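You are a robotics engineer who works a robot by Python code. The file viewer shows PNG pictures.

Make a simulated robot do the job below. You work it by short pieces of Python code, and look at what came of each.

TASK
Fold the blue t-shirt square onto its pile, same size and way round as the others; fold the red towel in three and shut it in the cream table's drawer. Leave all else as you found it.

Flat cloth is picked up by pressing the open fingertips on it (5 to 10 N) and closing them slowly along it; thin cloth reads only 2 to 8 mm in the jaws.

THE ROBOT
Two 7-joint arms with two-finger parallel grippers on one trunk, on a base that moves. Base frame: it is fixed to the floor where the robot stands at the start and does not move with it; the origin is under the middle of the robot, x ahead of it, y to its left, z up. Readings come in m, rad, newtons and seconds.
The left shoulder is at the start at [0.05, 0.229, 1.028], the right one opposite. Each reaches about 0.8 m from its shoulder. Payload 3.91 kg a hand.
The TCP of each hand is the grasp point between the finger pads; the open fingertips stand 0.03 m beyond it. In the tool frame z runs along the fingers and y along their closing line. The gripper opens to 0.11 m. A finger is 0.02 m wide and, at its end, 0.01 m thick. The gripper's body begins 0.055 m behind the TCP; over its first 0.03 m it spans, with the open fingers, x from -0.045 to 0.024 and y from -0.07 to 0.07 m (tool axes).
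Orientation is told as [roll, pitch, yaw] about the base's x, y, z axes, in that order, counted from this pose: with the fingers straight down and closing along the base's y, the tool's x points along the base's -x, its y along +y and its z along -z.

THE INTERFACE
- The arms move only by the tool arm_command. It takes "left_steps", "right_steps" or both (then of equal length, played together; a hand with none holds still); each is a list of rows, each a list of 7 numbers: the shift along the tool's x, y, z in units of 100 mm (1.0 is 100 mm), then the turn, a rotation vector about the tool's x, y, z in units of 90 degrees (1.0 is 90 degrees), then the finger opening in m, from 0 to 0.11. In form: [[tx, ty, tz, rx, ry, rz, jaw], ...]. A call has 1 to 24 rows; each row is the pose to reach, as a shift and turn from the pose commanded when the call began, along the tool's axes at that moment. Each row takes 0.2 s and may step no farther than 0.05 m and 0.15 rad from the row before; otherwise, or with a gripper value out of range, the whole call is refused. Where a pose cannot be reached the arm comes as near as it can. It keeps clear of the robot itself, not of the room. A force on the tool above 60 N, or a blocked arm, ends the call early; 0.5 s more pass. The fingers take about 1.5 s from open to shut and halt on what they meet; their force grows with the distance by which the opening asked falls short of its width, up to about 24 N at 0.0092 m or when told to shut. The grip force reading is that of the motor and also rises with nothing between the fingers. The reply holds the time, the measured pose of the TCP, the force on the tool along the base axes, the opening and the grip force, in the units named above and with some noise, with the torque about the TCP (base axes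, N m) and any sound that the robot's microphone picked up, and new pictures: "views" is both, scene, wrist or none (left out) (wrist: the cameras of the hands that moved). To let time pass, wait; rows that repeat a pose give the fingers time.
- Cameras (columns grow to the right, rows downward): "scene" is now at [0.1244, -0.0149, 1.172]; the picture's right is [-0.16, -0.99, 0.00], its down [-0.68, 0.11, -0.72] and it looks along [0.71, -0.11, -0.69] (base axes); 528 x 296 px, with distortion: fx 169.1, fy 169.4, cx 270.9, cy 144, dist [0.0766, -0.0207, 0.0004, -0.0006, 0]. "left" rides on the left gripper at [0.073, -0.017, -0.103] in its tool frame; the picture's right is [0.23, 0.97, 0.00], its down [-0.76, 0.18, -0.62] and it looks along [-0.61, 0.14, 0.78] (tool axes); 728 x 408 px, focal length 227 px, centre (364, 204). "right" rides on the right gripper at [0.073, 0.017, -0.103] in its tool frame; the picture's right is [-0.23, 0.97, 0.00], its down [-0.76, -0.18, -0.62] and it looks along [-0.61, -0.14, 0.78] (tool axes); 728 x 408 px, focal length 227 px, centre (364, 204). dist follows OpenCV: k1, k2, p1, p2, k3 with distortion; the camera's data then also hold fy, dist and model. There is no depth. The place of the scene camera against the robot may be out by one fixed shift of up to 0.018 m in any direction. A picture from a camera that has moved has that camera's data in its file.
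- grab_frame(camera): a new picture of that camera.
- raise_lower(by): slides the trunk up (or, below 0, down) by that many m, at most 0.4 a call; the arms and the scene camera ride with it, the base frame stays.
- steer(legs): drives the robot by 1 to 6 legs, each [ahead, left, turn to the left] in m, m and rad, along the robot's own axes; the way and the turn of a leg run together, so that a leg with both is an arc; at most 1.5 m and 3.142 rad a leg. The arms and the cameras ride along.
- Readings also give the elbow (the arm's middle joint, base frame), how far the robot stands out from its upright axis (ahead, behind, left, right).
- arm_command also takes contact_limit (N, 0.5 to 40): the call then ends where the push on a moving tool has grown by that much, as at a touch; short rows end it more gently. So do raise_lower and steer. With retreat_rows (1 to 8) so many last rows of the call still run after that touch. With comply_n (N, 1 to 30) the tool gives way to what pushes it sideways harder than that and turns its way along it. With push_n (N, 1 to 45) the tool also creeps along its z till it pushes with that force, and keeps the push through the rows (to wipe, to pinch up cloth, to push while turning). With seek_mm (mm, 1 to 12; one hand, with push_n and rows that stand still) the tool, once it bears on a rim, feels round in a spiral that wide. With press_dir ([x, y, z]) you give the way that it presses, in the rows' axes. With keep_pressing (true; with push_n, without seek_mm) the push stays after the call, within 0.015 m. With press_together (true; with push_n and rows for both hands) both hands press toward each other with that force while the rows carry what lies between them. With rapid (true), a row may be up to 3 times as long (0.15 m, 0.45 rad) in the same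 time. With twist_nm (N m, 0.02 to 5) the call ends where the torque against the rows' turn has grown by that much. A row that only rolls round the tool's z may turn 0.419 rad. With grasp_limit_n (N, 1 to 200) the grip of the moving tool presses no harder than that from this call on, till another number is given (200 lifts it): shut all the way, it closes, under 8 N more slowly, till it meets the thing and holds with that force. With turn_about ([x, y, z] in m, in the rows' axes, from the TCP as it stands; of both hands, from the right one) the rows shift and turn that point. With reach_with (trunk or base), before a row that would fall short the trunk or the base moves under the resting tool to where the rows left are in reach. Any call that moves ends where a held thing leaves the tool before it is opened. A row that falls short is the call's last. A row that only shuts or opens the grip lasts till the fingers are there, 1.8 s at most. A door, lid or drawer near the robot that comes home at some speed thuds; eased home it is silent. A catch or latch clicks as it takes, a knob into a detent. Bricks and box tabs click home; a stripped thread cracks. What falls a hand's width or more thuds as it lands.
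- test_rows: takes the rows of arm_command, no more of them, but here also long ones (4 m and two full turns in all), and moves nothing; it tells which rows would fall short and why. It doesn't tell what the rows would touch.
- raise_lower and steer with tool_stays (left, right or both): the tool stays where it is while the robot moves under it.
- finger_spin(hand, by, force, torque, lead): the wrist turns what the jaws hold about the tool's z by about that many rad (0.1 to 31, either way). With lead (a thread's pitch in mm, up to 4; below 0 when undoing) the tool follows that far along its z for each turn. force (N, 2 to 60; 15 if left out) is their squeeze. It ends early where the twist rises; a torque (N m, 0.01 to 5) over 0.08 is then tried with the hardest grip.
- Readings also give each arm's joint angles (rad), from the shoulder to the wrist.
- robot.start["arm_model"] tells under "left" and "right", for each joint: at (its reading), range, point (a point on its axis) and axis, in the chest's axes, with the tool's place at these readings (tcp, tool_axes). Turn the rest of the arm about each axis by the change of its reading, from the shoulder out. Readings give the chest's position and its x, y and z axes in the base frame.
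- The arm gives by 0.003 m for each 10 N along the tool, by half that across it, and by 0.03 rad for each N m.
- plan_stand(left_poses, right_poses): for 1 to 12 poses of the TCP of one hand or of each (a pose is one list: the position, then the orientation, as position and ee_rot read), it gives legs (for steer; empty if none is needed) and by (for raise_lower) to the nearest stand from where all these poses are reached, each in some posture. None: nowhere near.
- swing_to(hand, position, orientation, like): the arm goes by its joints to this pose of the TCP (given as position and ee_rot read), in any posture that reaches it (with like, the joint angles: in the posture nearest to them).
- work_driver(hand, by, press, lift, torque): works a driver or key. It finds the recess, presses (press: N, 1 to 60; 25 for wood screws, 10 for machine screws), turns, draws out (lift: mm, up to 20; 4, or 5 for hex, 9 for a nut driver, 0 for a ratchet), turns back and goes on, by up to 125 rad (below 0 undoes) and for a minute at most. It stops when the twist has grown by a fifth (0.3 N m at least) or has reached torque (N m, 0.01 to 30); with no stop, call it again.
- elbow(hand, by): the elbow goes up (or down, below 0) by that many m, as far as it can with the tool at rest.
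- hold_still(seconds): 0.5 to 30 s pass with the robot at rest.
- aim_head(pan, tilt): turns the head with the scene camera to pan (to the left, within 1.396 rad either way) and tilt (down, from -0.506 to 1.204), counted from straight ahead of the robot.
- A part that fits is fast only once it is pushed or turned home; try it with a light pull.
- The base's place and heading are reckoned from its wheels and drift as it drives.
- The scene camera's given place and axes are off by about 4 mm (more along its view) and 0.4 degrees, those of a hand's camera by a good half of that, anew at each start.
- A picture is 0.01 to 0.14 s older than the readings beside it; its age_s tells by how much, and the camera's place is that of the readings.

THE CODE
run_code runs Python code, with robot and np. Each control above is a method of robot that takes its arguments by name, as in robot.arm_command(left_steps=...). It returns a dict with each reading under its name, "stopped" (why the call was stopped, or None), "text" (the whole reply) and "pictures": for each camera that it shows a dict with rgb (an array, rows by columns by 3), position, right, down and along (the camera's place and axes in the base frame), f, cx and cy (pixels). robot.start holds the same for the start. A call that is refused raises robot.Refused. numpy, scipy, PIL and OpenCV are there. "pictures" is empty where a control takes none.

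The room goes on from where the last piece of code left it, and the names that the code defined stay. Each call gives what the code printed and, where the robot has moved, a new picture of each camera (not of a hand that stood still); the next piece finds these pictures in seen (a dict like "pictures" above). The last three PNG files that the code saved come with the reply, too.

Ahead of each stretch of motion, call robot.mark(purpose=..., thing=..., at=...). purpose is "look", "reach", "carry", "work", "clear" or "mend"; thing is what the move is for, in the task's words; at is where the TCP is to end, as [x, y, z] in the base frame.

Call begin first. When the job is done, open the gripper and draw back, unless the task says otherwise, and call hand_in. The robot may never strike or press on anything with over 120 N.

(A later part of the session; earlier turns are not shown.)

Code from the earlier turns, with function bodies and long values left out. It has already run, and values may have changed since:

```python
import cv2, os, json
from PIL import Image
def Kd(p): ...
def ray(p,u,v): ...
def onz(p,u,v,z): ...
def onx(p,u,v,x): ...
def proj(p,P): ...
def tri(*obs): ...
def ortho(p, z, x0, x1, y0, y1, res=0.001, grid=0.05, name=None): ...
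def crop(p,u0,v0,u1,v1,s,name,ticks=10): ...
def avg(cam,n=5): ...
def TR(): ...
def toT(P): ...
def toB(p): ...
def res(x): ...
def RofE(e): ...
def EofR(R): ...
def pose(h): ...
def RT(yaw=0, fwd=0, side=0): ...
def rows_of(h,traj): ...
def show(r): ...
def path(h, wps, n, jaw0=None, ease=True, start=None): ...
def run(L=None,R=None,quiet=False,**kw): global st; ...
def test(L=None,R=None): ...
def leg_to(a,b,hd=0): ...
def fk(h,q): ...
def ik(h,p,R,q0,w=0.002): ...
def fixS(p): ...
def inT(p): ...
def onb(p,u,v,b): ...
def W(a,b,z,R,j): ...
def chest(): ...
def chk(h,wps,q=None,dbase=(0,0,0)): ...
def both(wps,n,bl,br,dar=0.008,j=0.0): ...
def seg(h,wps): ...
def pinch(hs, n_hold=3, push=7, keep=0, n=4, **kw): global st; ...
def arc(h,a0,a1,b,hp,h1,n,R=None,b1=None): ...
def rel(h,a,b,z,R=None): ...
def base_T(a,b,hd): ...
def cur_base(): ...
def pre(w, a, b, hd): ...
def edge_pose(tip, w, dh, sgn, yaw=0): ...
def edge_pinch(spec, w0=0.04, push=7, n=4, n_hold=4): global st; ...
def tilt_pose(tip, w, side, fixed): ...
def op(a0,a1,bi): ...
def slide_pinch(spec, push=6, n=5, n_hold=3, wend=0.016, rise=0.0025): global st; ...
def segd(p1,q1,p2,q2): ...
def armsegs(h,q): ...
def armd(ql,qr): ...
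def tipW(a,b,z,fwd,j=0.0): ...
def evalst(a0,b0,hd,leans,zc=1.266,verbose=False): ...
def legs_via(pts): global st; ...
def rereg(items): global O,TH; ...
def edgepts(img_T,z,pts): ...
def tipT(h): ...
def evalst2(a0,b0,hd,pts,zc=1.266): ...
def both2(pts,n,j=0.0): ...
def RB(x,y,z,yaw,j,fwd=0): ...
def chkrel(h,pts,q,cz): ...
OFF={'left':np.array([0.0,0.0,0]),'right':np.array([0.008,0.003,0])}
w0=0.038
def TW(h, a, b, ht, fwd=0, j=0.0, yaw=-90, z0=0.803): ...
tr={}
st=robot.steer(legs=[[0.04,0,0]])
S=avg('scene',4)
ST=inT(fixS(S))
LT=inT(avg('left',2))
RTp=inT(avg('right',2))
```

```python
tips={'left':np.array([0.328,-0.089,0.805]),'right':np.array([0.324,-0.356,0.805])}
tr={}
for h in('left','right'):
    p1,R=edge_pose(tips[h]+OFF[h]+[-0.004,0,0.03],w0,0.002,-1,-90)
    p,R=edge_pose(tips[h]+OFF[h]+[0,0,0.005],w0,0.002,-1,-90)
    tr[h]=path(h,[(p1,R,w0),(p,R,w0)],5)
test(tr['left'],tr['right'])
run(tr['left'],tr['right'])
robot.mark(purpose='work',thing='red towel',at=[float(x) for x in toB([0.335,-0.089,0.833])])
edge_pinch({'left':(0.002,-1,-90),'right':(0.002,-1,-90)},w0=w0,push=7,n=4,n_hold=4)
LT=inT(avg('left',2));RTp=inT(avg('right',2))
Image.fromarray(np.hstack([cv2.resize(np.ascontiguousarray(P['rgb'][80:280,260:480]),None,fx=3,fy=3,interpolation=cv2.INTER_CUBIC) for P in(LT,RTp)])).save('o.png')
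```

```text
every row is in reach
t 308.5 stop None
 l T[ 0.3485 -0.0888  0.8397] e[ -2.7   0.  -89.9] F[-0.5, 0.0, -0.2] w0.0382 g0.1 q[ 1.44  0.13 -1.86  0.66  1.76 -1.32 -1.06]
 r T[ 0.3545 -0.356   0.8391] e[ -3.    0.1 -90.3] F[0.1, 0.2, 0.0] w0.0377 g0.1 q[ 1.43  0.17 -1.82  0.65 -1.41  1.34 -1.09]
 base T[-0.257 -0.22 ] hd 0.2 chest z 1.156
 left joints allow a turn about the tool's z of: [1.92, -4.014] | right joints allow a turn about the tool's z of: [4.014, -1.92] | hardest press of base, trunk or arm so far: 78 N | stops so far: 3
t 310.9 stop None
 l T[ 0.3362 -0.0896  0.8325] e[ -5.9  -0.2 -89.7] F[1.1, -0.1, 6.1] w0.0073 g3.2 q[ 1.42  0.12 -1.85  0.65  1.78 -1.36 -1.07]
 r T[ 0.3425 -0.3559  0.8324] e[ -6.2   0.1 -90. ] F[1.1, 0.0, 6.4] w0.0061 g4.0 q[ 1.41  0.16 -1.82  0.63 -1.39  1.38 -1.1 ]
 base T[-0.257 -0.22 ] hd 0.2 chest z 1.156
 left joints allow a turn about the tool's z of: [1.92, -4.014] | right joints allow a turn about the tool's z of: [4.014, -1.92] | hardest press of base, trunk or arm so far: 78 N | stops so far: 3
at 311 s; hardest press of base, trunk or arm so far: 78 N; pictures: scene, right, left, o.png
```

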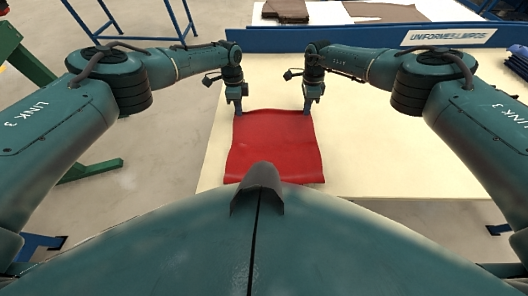

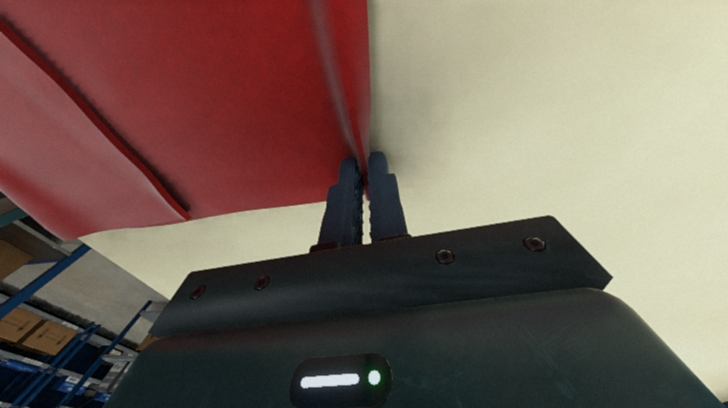

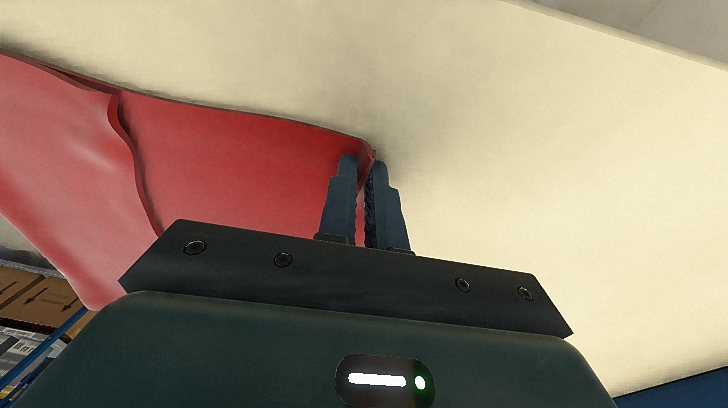

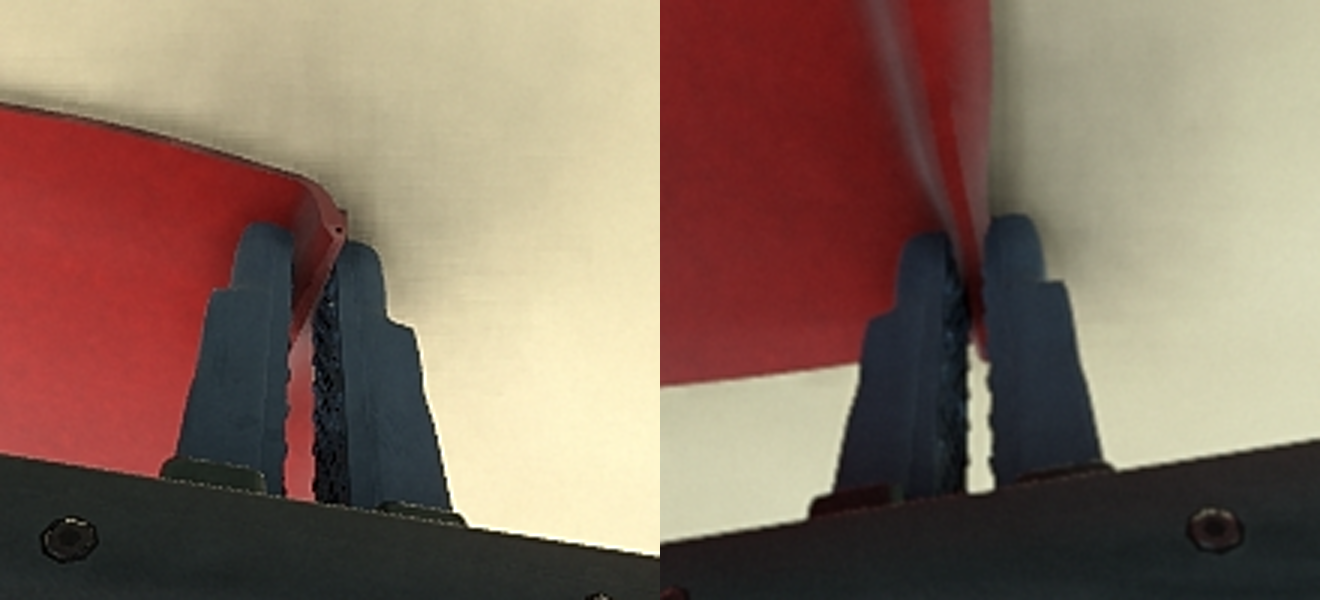

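```python
tr={}
for h,b0,b in(('left',-0.0895,-0.092),('right',-0.356,-0.359)):
    tr[h]=path(h,[TW(h,0.318,b0,0.045,-3),TW(h,0.27,b0,0.09,0),TW(h,0.20,b,0.108,4),TW(h,0.135,b,0.092,8),TW(h,0.09,b,0.060,12),TW(h,0.068,b,0.032,15)],22)
test(tr['left'],tr['right'])
q=chk('left',tr['left'][10::3]+[TW('left',0.045,-0.092,0.032,15),TW('left',0.02,-0.092,0.05,5)])
robot.mark(purpose='work',thing='red towel',at=[float(x) for x in tr['left'][-1][0]])
run(tr['left'],tr['right'])
S=avg('scene',4);ST=inT(fixS(S));LT=inT(avg('left',2));RTp=inT(avg('right',2))
Image.fromarray(np.hstack([ortho(p,0.810,-0.05,0.30,-0.45,0.0,0.0009,0.05) for p in(LT,ST,RTp)])).save('o.png')
crop(S,170,90,370,220,6,'s.png');
```

```text
every row is in reach
l [ 0.211 -0.092  0.94 ] err 0.0000 [ 1.7   0.57 -1.82  1.74  1.6  -1.36 -0.42] elbow [0.32 0.38 0.03]
l [ 0.152 -0.092  0.932] err 0.0000 [ 1.7   0.65 -1.84  2.02  1.47 -1.33 -0.2 ] elbow [0.31 0.4  0.03]
l [ 0.104 -0.092  0.91 ] err 0.0000 [ 1.66  0.68 -1.89  2.22  1.28 -1.32  0.01] elbow [0.3  0.41 0.02]
l [ 0.072 -0.092  0.88 ] err 0.0000 [ 1.58  0.68 -1.95  2.33  1.07 -1.33  0.17] elbow [ 0.3   0.41 -0.  ]
l [ 0.037 -0.092  0.864] err 0.0000 [ 1.51  0.66 -2.    2.43  0.92 -1.38  0.32] elbow [ 0.31  0.4  -0.02]
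l [ 0.017 -0.092  0.883] err 0.0000 [ 1.55  0.68 -1.93  2.43  1.19 -1.36  0.22] elbow [ 0.3   0.41 -0.01]
t 315.7 stop None
 l T[ 0.0594 -0.0909  0.8625] e[ 14.3  -0.1 -90.2] F[-0.7, -1.7, 0.3] w0.0043 g24.3 q[ 1.62  0.64 -2.08  2.36  0.98 -1.27  0.28]
 r T[ 0.0691 -0.3579  0.8602] e[ 14.7   0.  -90.1] F[0.6, 1.0, -0.1] w0.0060 g3.6 q[ 1.57  0.75 -2.05  2.37 -2.19  1.29  0.19]
 base T[-0.257 -0.22 ] hd 0.2 chest z 1.156
 left joints allow a turn about the tool's z of: [3.665, -3.491] | right joints allow a turn about the tool's z of: [3.491, -3.491] | hardest press of base, trunk or arm so far: 78 N | stops so far: 3
at 316 s; hardest press of base, trunk or arm so far: 78 N; pictures: scene, right, left, o.png, s.png
```

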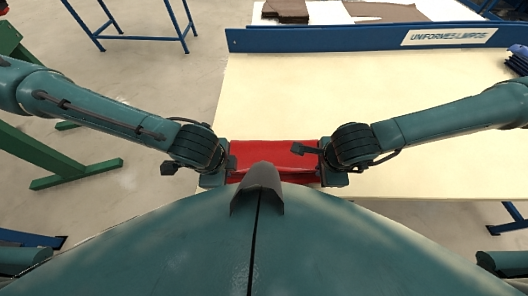

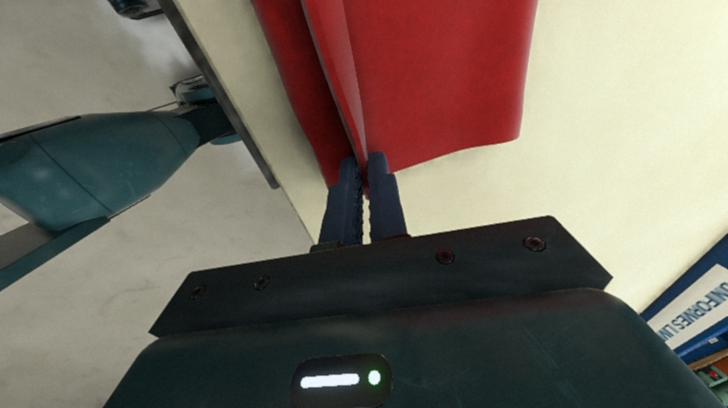

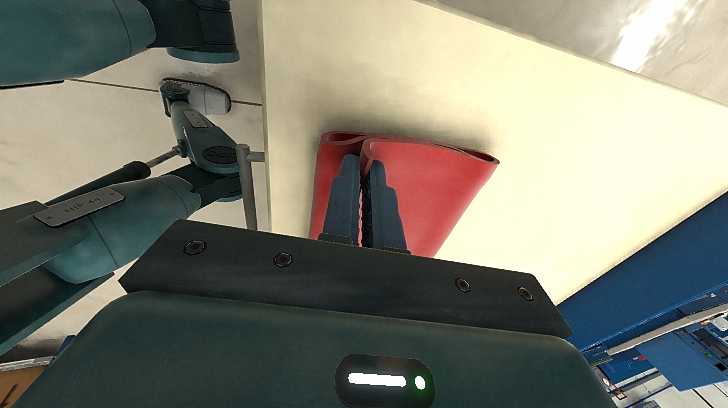

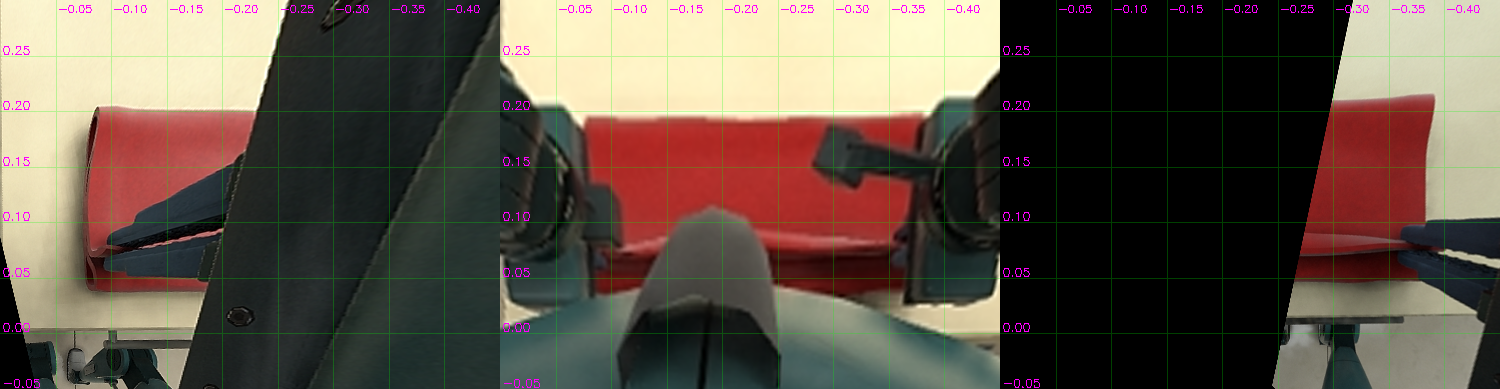

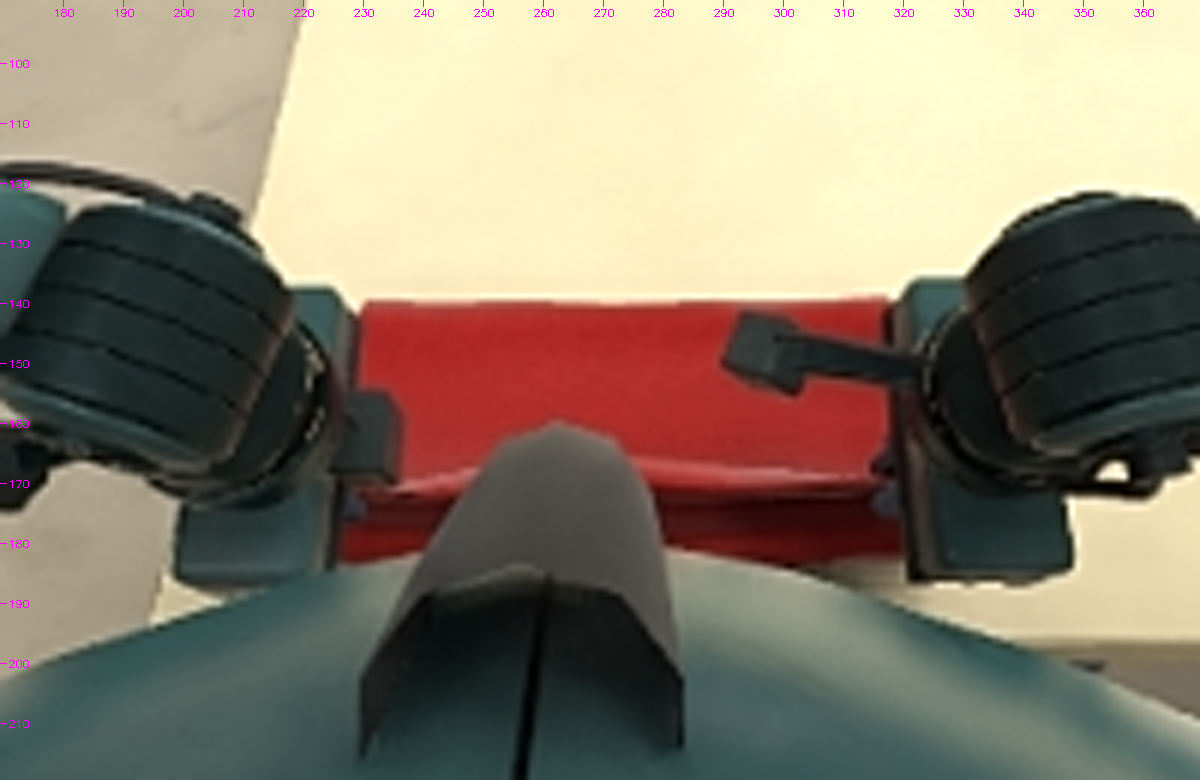

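```python
tr={}
for h,b in(('left',-0.091),('right',-0.358)):
    tr[h]=[TW(h,0.063,b,0.026,18,0.0),TW(h,0.058,b,0.025,19,0.016),TW(h,0.052,b,0.027,19,0.026),TW(h,0.046,b,0.027,17,0.030),TW(h,0.038,b,0.027,14,0.032),TW(h,0.027,b,0.029,10,0.034),TW(h,0.014,b,0.038,5,0.038),TW(h,0.010,b,0.058,2,0.044),TW(h,0.018,b,0.085,0,0.05),TW(h,0.030,b,0.105,0,0.05)]
test(tr['left'],tr['right'])
robot.mark(purpose='clear',thing='red towel',at=[float(x) for x in tr['left'][-1][0]])
run(tr['left'],tr['right'])
S=avg('scene',4);ST=inT(fixS(S));LT=inT(avg('left',2));RTp=inT(avg('right',2))
Image.fromarray(np.hstack([ortho(p,0.812,-0.05,0.30,-0.45,0.0,0.0009,0.05) for p in(LT,ST,RTp)])).save('o.png')
```

```text
every row is in reach
t 318.6 stop None
 l T[ 0.0297 -0.0904  0.9372] e[  0.5   0.1 -89.9] F[-0.2, 0.1, 0.0] w0.0500 g0.0 q[ 1.78  0.7  -1.91  2.39  1.53 -1.32  0.1 ]
 r T[ 0.04   -0.3588  0.9381] e[  0.   0. -90.] F[0.0, -0.4, 0.0] w0.0505 g0.0 q[ 1.75  0.8  -1.88  2.39 -1.61  1.35  0.01]
 base T[-0.257 -0.22 ] hd 0.2 chest z 1.158
 left joints allow a turn about the tool's z of: [2.967, -2.793] | right joints allow a turn about the tool's z of: [2.967, -2.967] | hardest press of base, trunk or arm so far: 78 N | stops so far: 3
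at 319 s; hardest press of base, trunk or arm so far: 78 N; pictures: scene, right, left, o.png
```

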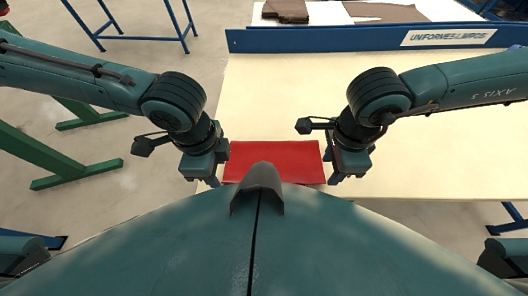

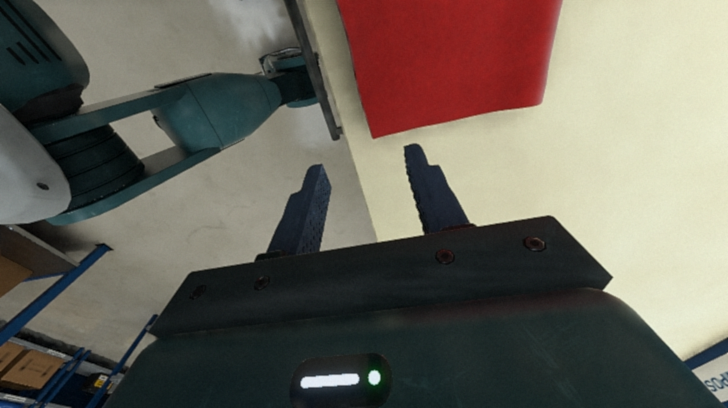

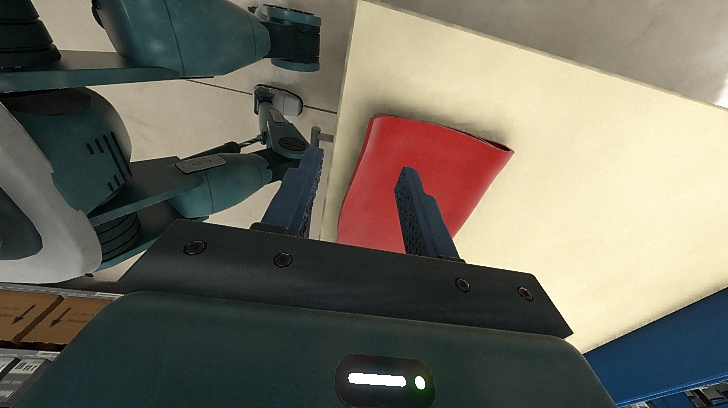

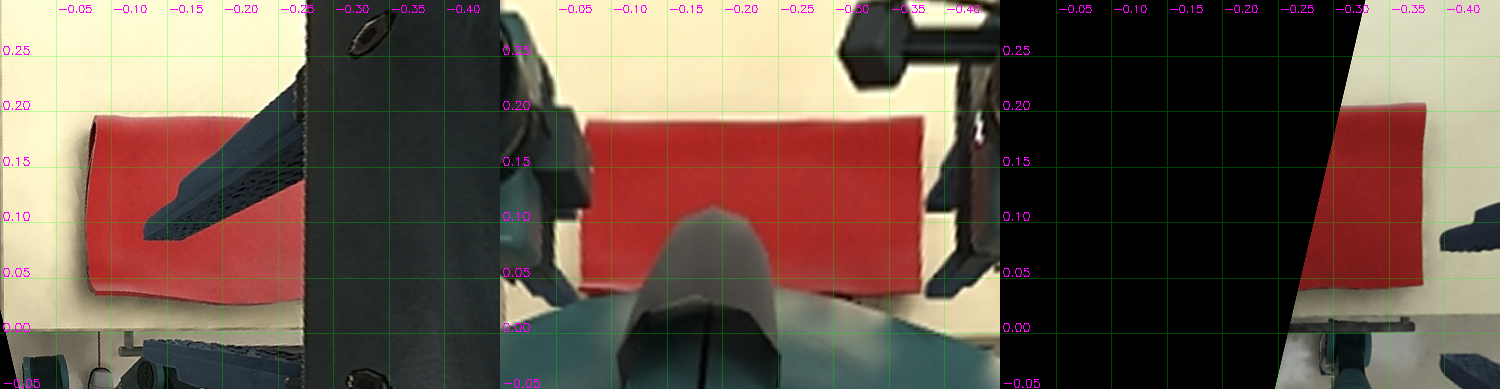

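```python
L0,R0_=LT,RTp
robot.mark(purpose='reach',thing='drawer',at=[float(x) for x in toB([-0.04,-0.29,0.72])])
st=robot.steer(legs=[leg_to(-0.565,-0.245,0)]);show(st)
S=avg('scene',6);ST=inT(fixS(S));LT=inT(avg('left',3));RTp=inT(avg('right',3))
crop(S,190,80,370,190,7,'s.png');
Image.fromarray(ortho(ST,0.805,-0.1,0.85,-1.2,0.1,0.00125,0.05)).save('o.png')
```

```text
t 320.9 stop None
 l T[-0.2944 -0.1148  0.938 ] e[  0.5   0.1 -89.6] F[-0.4, 0.2, 0.1] w0.0500 g0.1 q[ 1.78  0.7  -1.91  2.39  1.53 -1.32  0.1 ]
 r T[-0.2825 -0.3831  0.9387] e[  0.1   0.  -89.6] F[-0.2, 0.3, -0.1] w0.0505 g0.0 q[ 1.76  0.8  -1.88  2.39 -1.61  1.36  0.01]
 base T[-0.582 -0.24 ] hd 0.5 chest z 1.157
 hardest press of base, trunk or arm so far: 78 N | stops so far: 3
at 321 s; hardest press of base, trunk or arm so far: 78 N; pictures: scene, right, left, s.png, o.png
```

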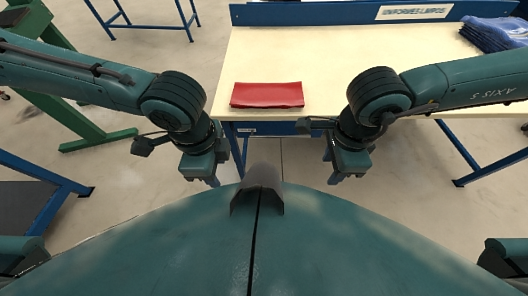

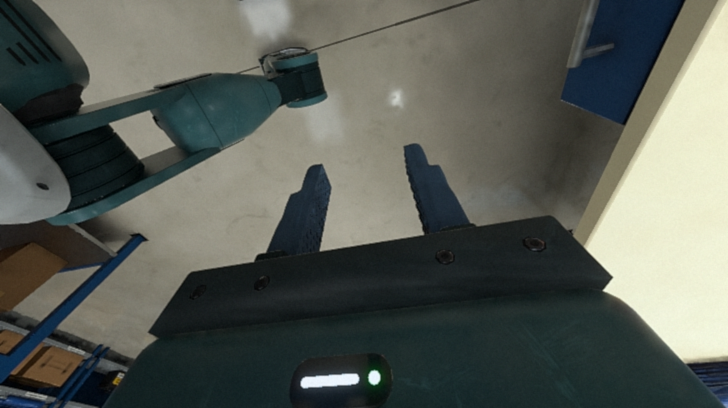

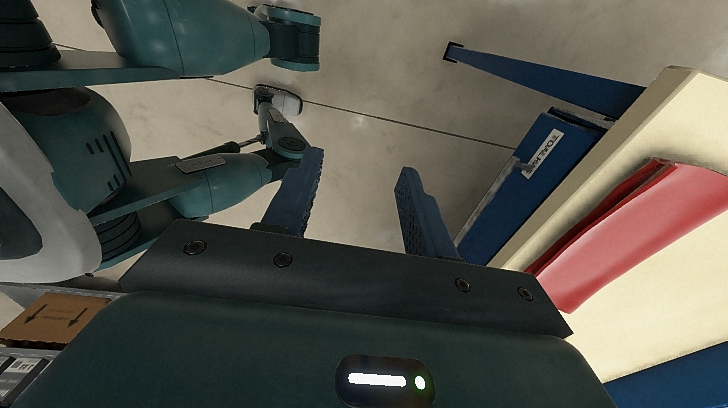

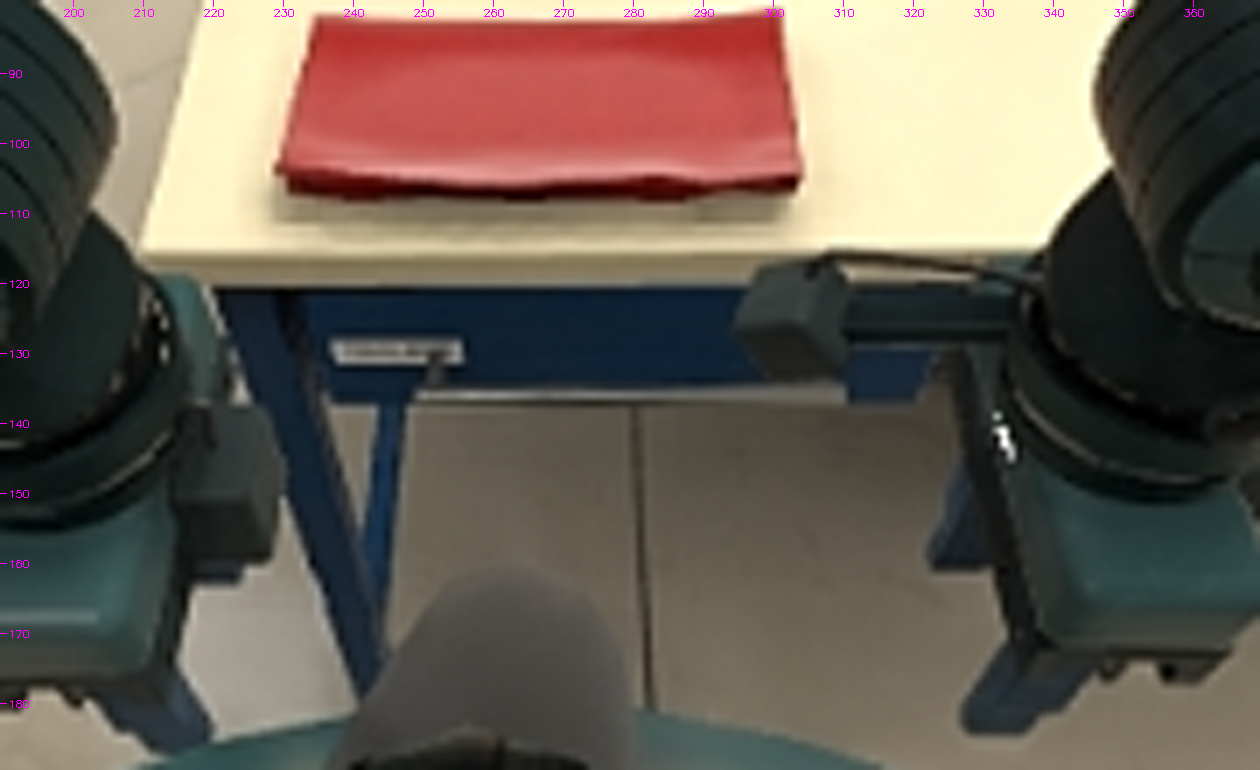

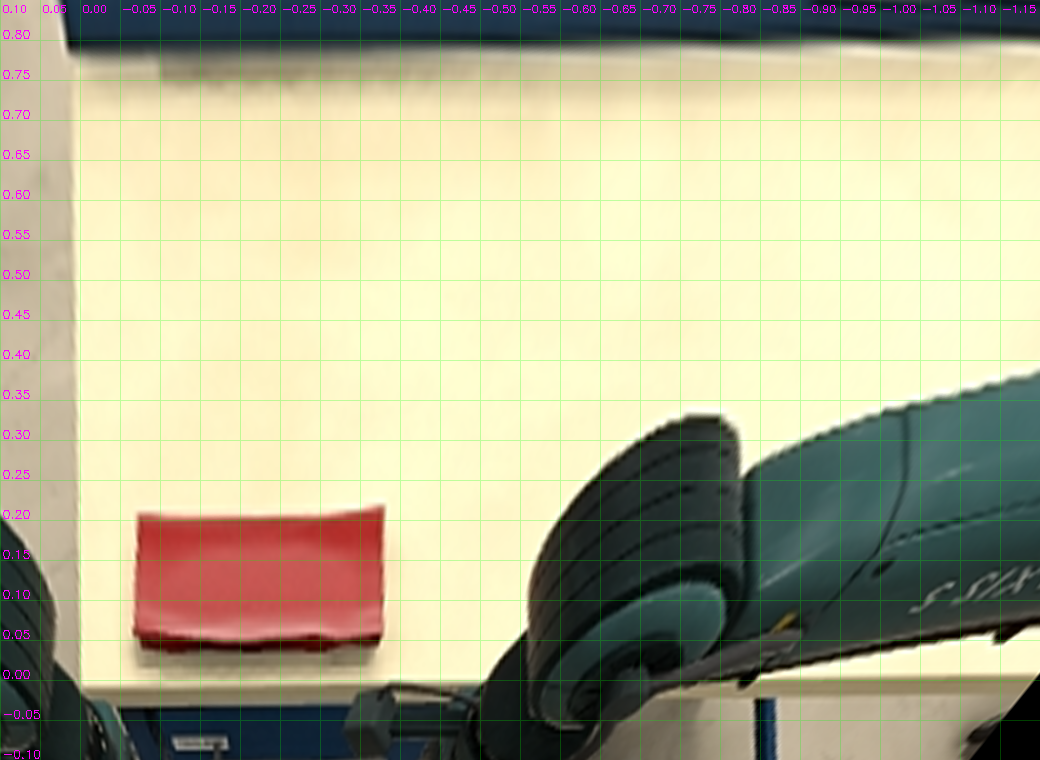

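```python
rereg([((-0.006,0.002),0,0),((0.003,-1.05),0,None),((0.789,0.011),0.793,0)])
ST=inT(fixS(S));LT=inT(avg('left',3));RTp=inT(avg('right',3))
a=crop(R0_,290,80,370,160,7,'t.png');b=crop(RTp,545,20,625,100,7,'t.png');Image.fromarray(np.hstack([a,b])).save('a.png')
a=crop(L0,290,100,370,180,7,'t.png');b=crop(LT,490,110,570,190,7,'t.png');Image.fromarray(np.hstack([a,b])).save('b.png')
show(st)
```

```text
rereg [ 0.005 -0.003] -0.5 res [-0.001 -0.001 -0.001  0.001  0.001]
t 320.9 stop None
 l T[-0.29   -0.1153  0.938 ] e[  0.5   0.1 -90.1] F[-0.4, 0.2, 0.1] w0.0500 g0.1 q[ 1.78  0.7  -1.91  2.39  1.53 -1.32  0.1 ]
 r T[-0.2805 -0.3838  0.9387] e[  0.1   0.  -90.1] F[-0.2, 0.3, -0.1] w0.0505 g0.0 q[ 1.76  0.8  -1.88  2.39 -1.61  1.36  0.01]
 base T[-0.578 -0.238] hd 0.0 chest z 1.157
 hardest press of base, trunk or arm so far: 78 N | stops so far: 3
at 321 s; hardest press of base, trunk or arm so far: 78 N; pictures: a.png, t.png, b.png
```

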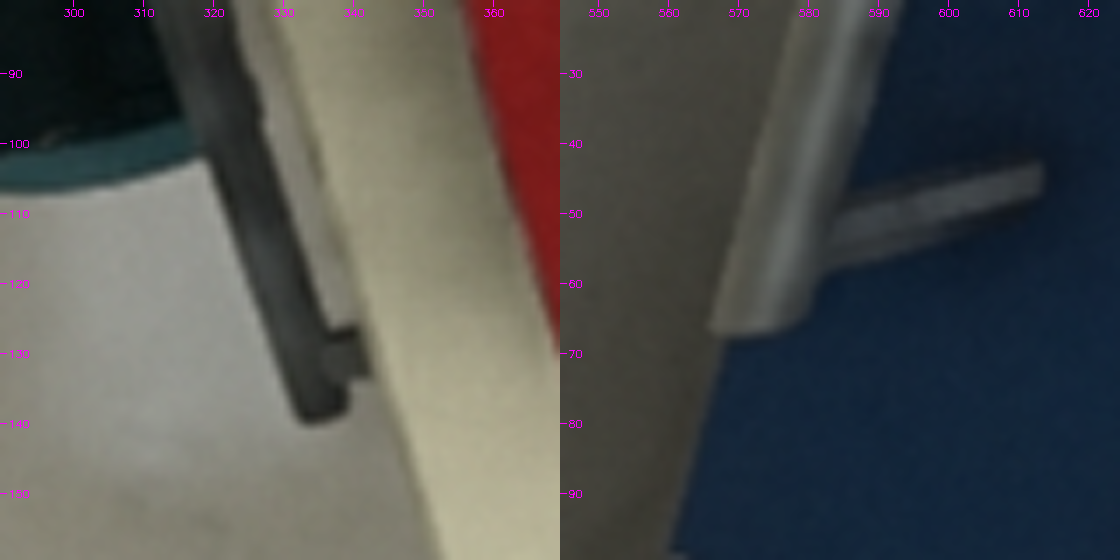

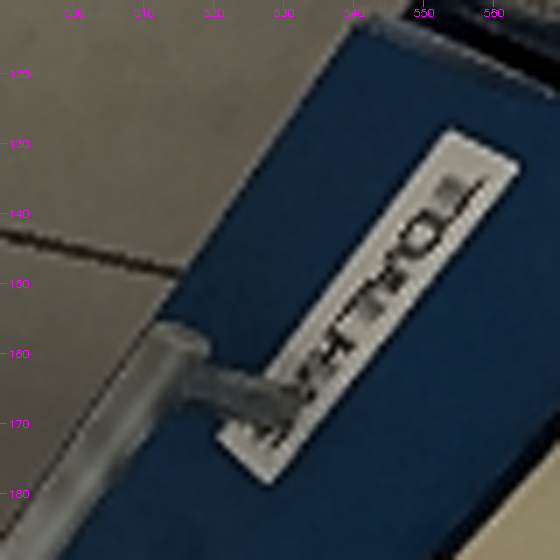

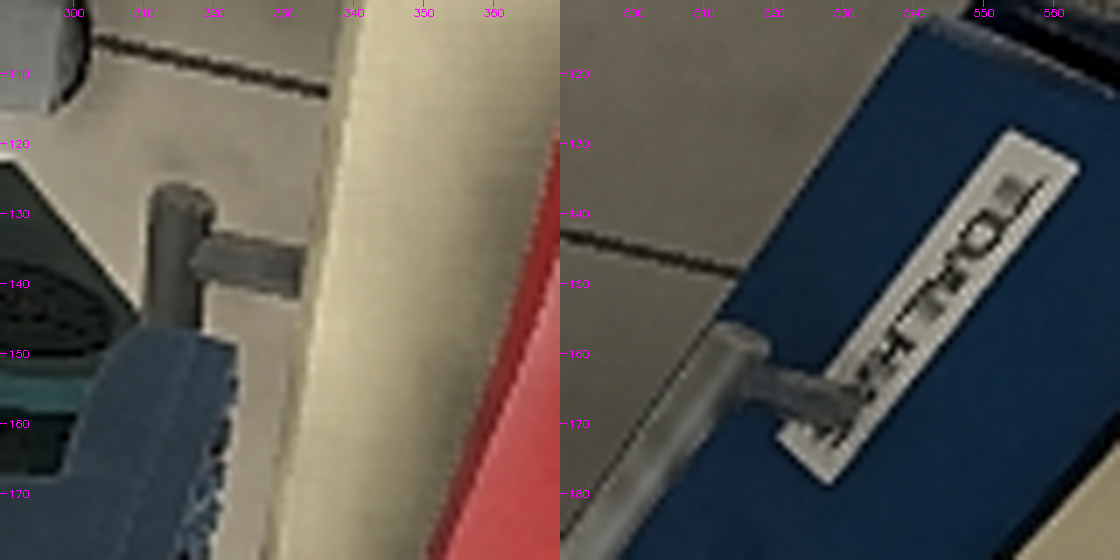

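```python
print('right end',tri((R0_,335.7,138.5),(RTp,572.8,65)))
print('left end',tri((L0,315.5,128),(LT,515.3,158)))
print('scene ends at z .707',onz(ST,248.7,136,0.707).round(3),onz(ST,310.3,136,0.707).round(3))
def ona(p,u,v,a):
    o,r=ray(p,u,v);return o+r*(a-o[0])/r[0]
Pr,_=tri((R0_,335.7,138.5),(RTp,572.8,65))
for aa in(0.015,0.02,0.025,0.03):
    print(aa,'post foot R',ona(RTp,613,46,aa+0.01).round(3),'panel corner R',ona(RTp,560.5,98.5,aa+0.01).round(3),'post foot L',ona(LT,532,167,aa).round(3),'panel corner L',ona(LT,540.5,112.5,aa).round(3))
print('bar dia',np.linalg.norm(Pr-RTp['position'])*np.linalg.norm(ray(RTp,566,66)[1]-ray(RTp,580,66)[1]))
def HW(h,a,b,z,fwd,j,back=0.012):
    R=RT(-90,fwd);return (toB([a,b,z])-back*R[:,2],R,j)
bh=-0.30
wp=[HW('right',-0.10,bh,0.80,45,0.045),HW('right',-0.02,bh,0.707,50,0.045),HW('right',-0.10,bh,0.707,42,0),HW('right',-0.2,bh,0.707,30,0),HW('right',-0.28,bh,0.707,18,0)]
chk('right',wp)
test(None,wp)
```

```text
right end (array([-0.01661885, -0.41062131,  0.70911451]), [0.0005, 0.0005])
left end (array([-0.02863974, -0.15081333,  0.70805886]), [0.001, 0.001])
scene ends at z .707 [-0.028 -0.148  0.707] [-0.028 -0.414  0.707]
0.015 post foot R [ 0.025 -0.401  0.708] panel corner R [ 0.025 -0.477  0.648] post foot L [ 0.015 -0.162  0.702] panel corner L [ 0.015 -0.089  0.643]
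0.02 post foot R [ 0.03  -0.402  0.702] panel corner R [ 0.03  -0.479  0.641] post foot L [ 0.02  -0.164  0.697] panel corner L [ 0.02  -0.089  0.636]
0.025 post foot R [ 0.035 -0.404  0.697] panel corner R [ 0.035 -0.482  0.634] post foot L [ 0.025 -0.166  0.692] panel corner L [ 0.025 -0.09   0.63 ]
0.03 post foot R [ 0.04  -0.405  0.691] panel corner R [ 0.04  -0.485  0.627] post foot L [ 0.03  -0.168  0.687] panel corner L [ 0.03  -0.091  0.624]
bar dia 0.013868220085161241
r [-0.108 -0.3    0.808] err 0.0000 [ 1.38  0.37 -2.09  1.87 -2.78  1.29  0.41] elbow [ 0.34 -0.32 -0.07]
r [-0.029 -0.3    0.715] err 0.0001 [ 1.33  0.09 -2.41  1.33 -2.84  0.94  0.7 ] elbow [ 0.35 -0.24 -0.09]
r [-0.108 -0.3    0.716] err 0.0000 [ 1.38  0.14 -2.42  1.61 -2.76  1.06  0.71] elbow [ 0.35 -0.26 -0.07]
r [-0.206 -0.3    0.717] err 0.0000 [ 1.4   0.17 -2.41  1.87 -2.64  1.14  0.73] elbow [ 0.35 -0.27 -0.07]
r [-0.284 -0.3    0.718] err 0.0000 [ 1.38  0.17 -2.39  2.02 -2.51  1.14  0.72] elbow [ 0.35 -0.27 -0.07]
every row is in reach
at 321 s; hardest press of base, trunk or arm so far: 78 N; pictures: scene
```

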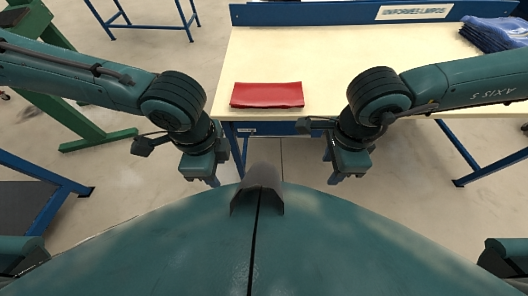

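```python
Rv=RT(-90);R00=RT(0)
bh=-0.295;ah=-0.018;zh=0.708
R=path('right',[HW('right',-0.15,-0.32,0.835,35,0.04),HW('right',ah,bh,zh,52,0.036,back=0.055)],14)
L=path('left',[TW('left',-0.12,-0.105,0.115,0,0.05),TW('left',0.01,-0.10,0.095,0,0.05)],14)
test(L,R)
robot.mark(purpose='reach',thing='drawer',at=[float(x) for x in HW('right',ah,bh,zh,52,0)[0]])
run(L,R)
RTp=inT(avg('right',3));LT=inT(avg('left',2))
im=RTp['rgb'].copy()
for b in np.arange(-0.41,-0.15,0.02):
    uv=proj(RTp,np.array([[ah,b,zh]]))[0]
    if np.isfinite(uv).all(): cv2.circle(im,(int(round(uv[0])),int(round(uv[1]))),1,(255,0,0),-1)
crop(im,240,0,520,260,3,'r.png',20);
```

```text
every row is in reach
t 324.7 stop None
 l T[ 0.0099 -0.0996  0.9289] e[  0.1   0.1 -90.1] F[-0.4, 0.2, 0.3] w0.0500 g0.1 q[ 1.63  0.33 -1.84  1.05  1.74 -1.39 -0.88]
 r T[-0.0619 -0.295   0.7415] e[ 52.    0.  -90.1] F[0.8, 0.0, 0.0] w0.0355 g0.1 q[ 1.4   0.1  -2.44  1.52 -2.86  1.1   0.77]
 base T[-0.578 -0.242] hd 0.2 chest z 1.158
 left joints allow a turn about the tool's z of: [2.094, -3.84] | right joints allow a turn about the tool's z of: [2.269, -3.84] | hardest press of base, trunk or arm so far: 78 N | stops so far: 3
at 325 s; hardest press of base, trunk or arm so far: 78 N; pictures: scene, right, left, r.png
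```

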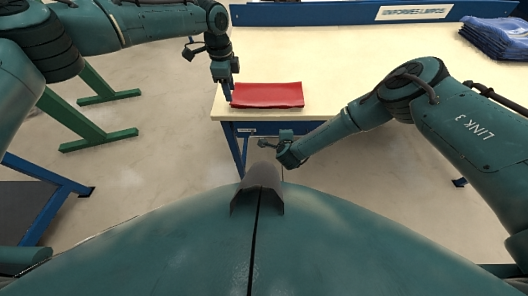

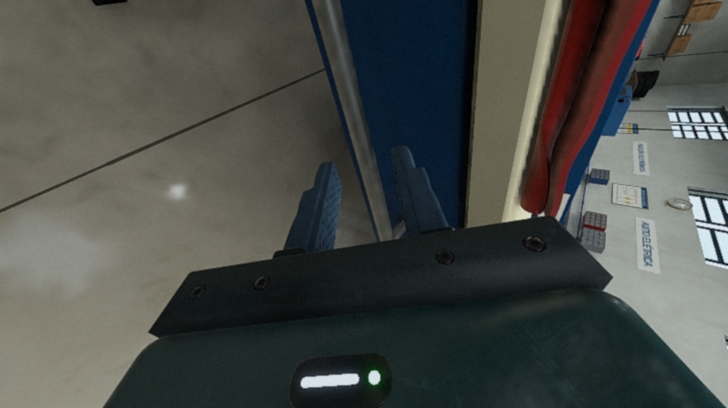

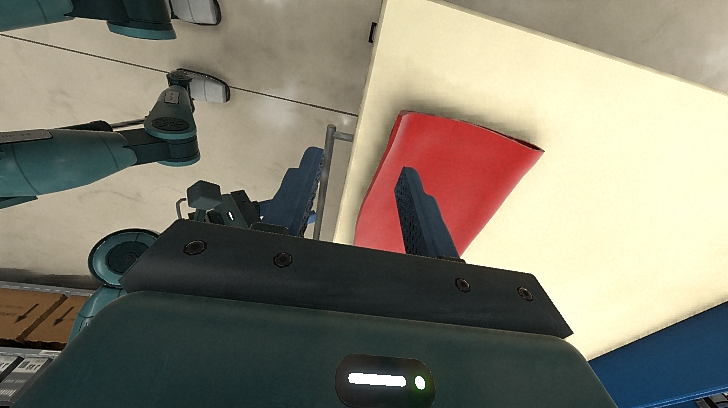

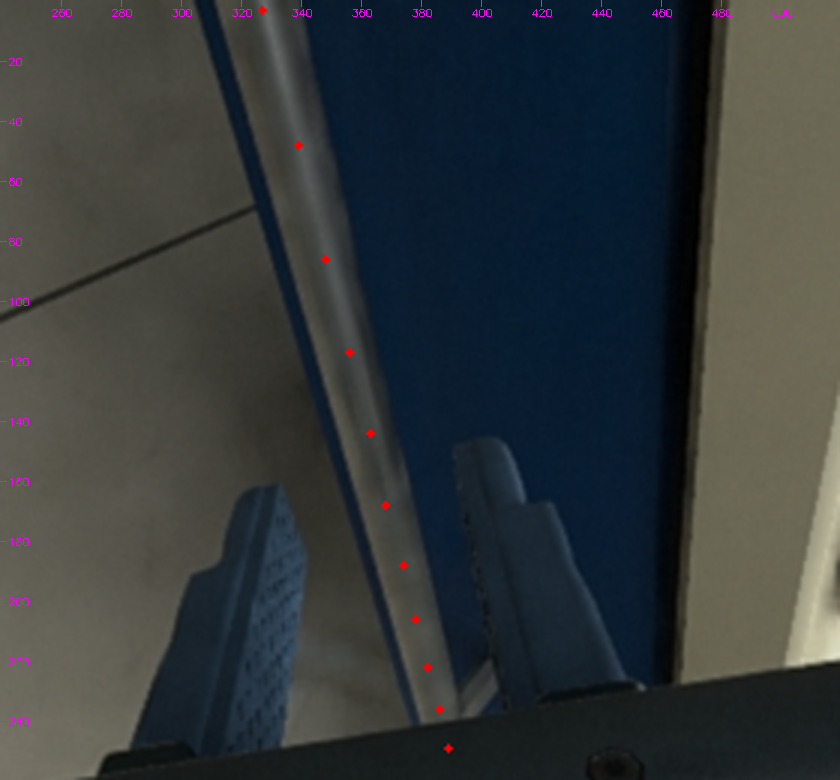

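```python
g=HW('right',ah,bh,zh,52,0.036)
R=path('right',[g],4)+[(g[0],g[1],0.0)]
run(None,R)
robot.mark(purpose='work',thing='drawer',at=[float(x) for x in HW('right',ah-0.25,bh,zh,22,0)[0]])
def lean(d): return 52-30*max(d-0.03,0)/0.22
R=[HW('right',ah-d,bh,zh,lean(d),0.0) for d in(0.005,0.01,0.015,0.02,0.025,0.03)]
run(None,R,contact_limit=25)
```

```text
t 326.6 stop None
 l T[ 0.0099 -0.0999  0.9288] e[  0.1   0.1 -90.1] F[-0.4, 0.3, 0.2] w0.0500 g0.0 q[ 1.63  0.33 -1.83  1.05  1.74 -1.39 -0.88]
 r T[-0.0287 -0.2953  0.7144] e[ 51.8  -0.1 -90. ] F[-2.1, -0.1, -0.2] w0.0112 g24.2 q[ 1.32  0.06 -2.43  1.31 -2.86  0.96  0.73]
 base T[-0.578 -0.242] hd 0.2 chest z 1.158
 right joints allow a turn about the tool's z of: [2.269, -3.84] | hardest press of base, trunk or arm so far: 78 N | stops so far: 3
t 328.2 stop None
 l T[ 0.0105 -0.1001  0.9283] e[  0.    0.1 -90.1] F[-0.4, 0.3, 0.1] w0.0500 g0.0 q[ 1.63  0.33 -1.83  1.05  1.74 -1.39 -0.88]
 r T[-0.0534 -0.295   0.7145] e[ 51.9  -0.1 -90. ] F[5.4, 0.7, -3.4] w0.0112 g23.8 q[ 1.37  0.03 -2.51  1.41 -2.86  1.03  0.83]
 base T[-0.578 -0.242] hd 0.2 chest z 1.157
 right joints allow a turn about the tool's z of: [2.094, -3.84] | hardest press of base, trunk or arm so far: 78 N | stops so far: 3
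at 328 s; hardest press of base, trunk or arm so far: 78 N; pictures: scene, right
```

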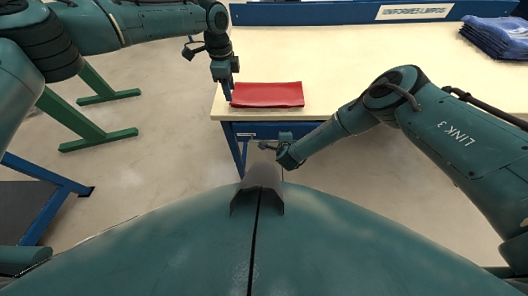

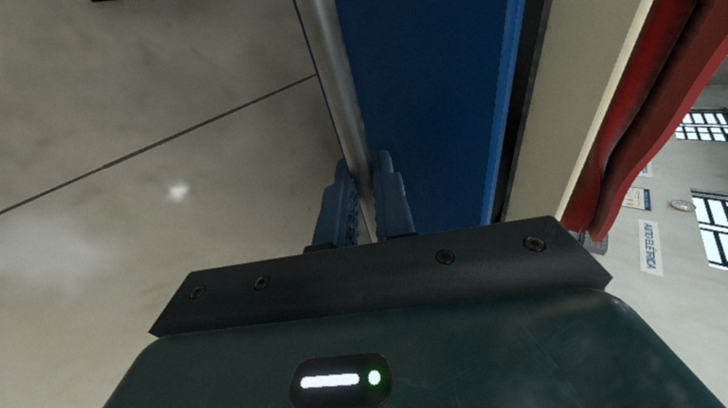

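```python
zh=0.7072
t=np.arange(1,13)/12;t=0.5*t+0.5*(3*t*t-2*t**3)
R=[HW('right',ah-d,bh,zh,lean(d),0.0) for d in 0.03+0.15*t]
test(None,R)
run(None,R)
S=avg('scene',4);ST=inT(fixS(S));LT=inT(avg('left',3));RTp=inT(avg('right',3))
crop(S,190,80,370,190,7,'s.png');
```

```text
every row is in reach
t 331.0 stop None
 l T[ 0.0101 -0.1003  0.9286] e[  0.1   0.1 -90.1] F[-0.4, 0.5, 0.1] w0.0500 g0.0 q[ 1.63  0.33 -1.83  1.05  1.74 -1.39 -0.88]
 r T[-0.2026 -0.2965  0.7187] e[ 32.3  -0.1 -89.9] F[5.0, -3.6, -3.5] w0.0109 g24.0 q[ 1.36  0.18 -2.38  1.86 -2.68  1.19  0.71]
 base T[-0.578 -0.242] hd 0.2 chest z 1.158
 right joints allow a turn about the tool's z of: [2.618, -3.84] | hardest press of base, trunk or arm so far: 78 N | stops so far: 3
at 331 s; hardest press of base, trunk or arm so far: 78 N; pictures: scene, right, s.png
```

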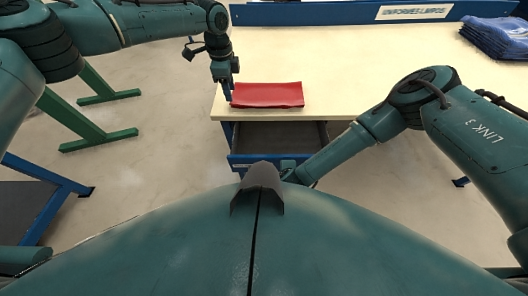

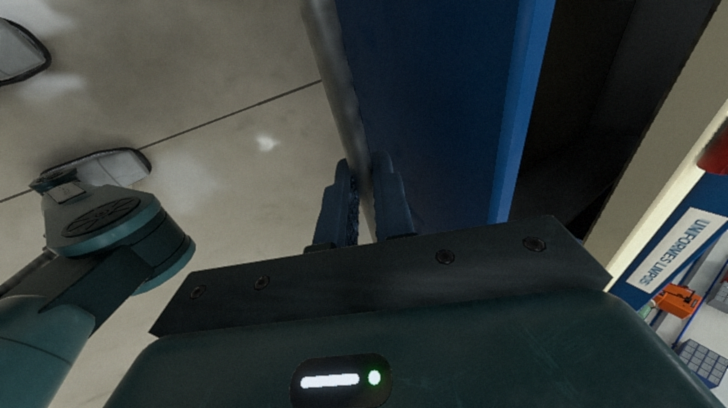

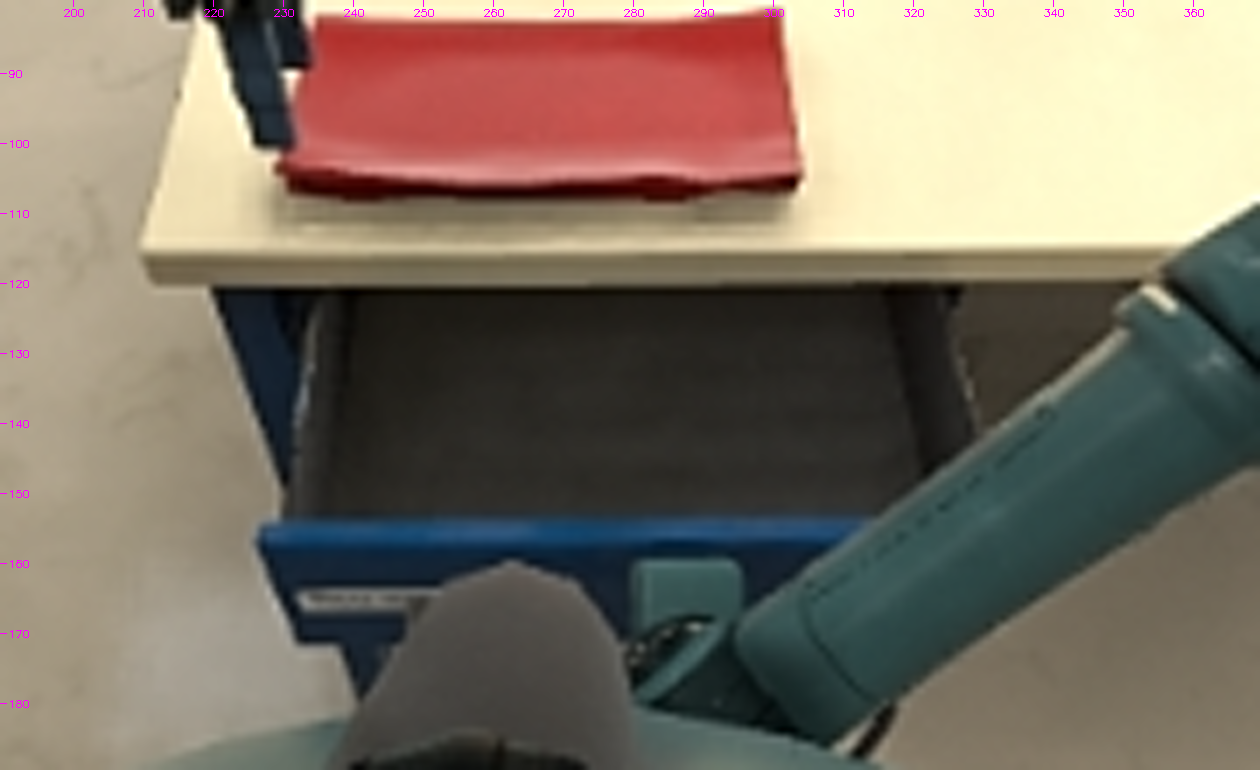

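```python
zh=0.7065
R=[HW('right',ah-d,bh-0.002,zh,lean(d),0.0) for d in np.linspace(0.18,0.255,9)[1:]]
run(None,R,contact_limit=15)
S=avg('scene',6);ST=inT(fixS(S));LT=inT(avg('left',4));RTp=inT(avg('right',3))
crop(S,190,90,370,200,7,'s.png');crop(LT,120,40,420,260,4,'l.png',20);
```

```text
t 334.5 stop None
 l T[ 0.0101 -0.1005  0.9287] e[  0.1   0.1 -90.1] F[-0.4, 0.2, 0.1] w0.0500 g0.0 q[ 1.63  0.33 -1.83  1.04  1.74 -1.39 -0.88]
 r T[-0.2765 -0.297   0.7205] e[ 21.6  -0.3 -89.9] F[5.2, -4.6, 1.6] w0.0112 g24.3 q[ 1.34  0.19 -2.35  2.01 -2.56  1.21  0.71]
 base T[-0.578 -0.242] hd 0.2 chest z 1.157
 right joints allow a turn about the tool's z of: [2.967, -3.84] | hardest press of base, trunk or arm so far: 78 N | stops so far: 3
at 335 s; hardest press of base, trunk or arm so far: 78 N; pictures: scene, right, s.png, l.png
```

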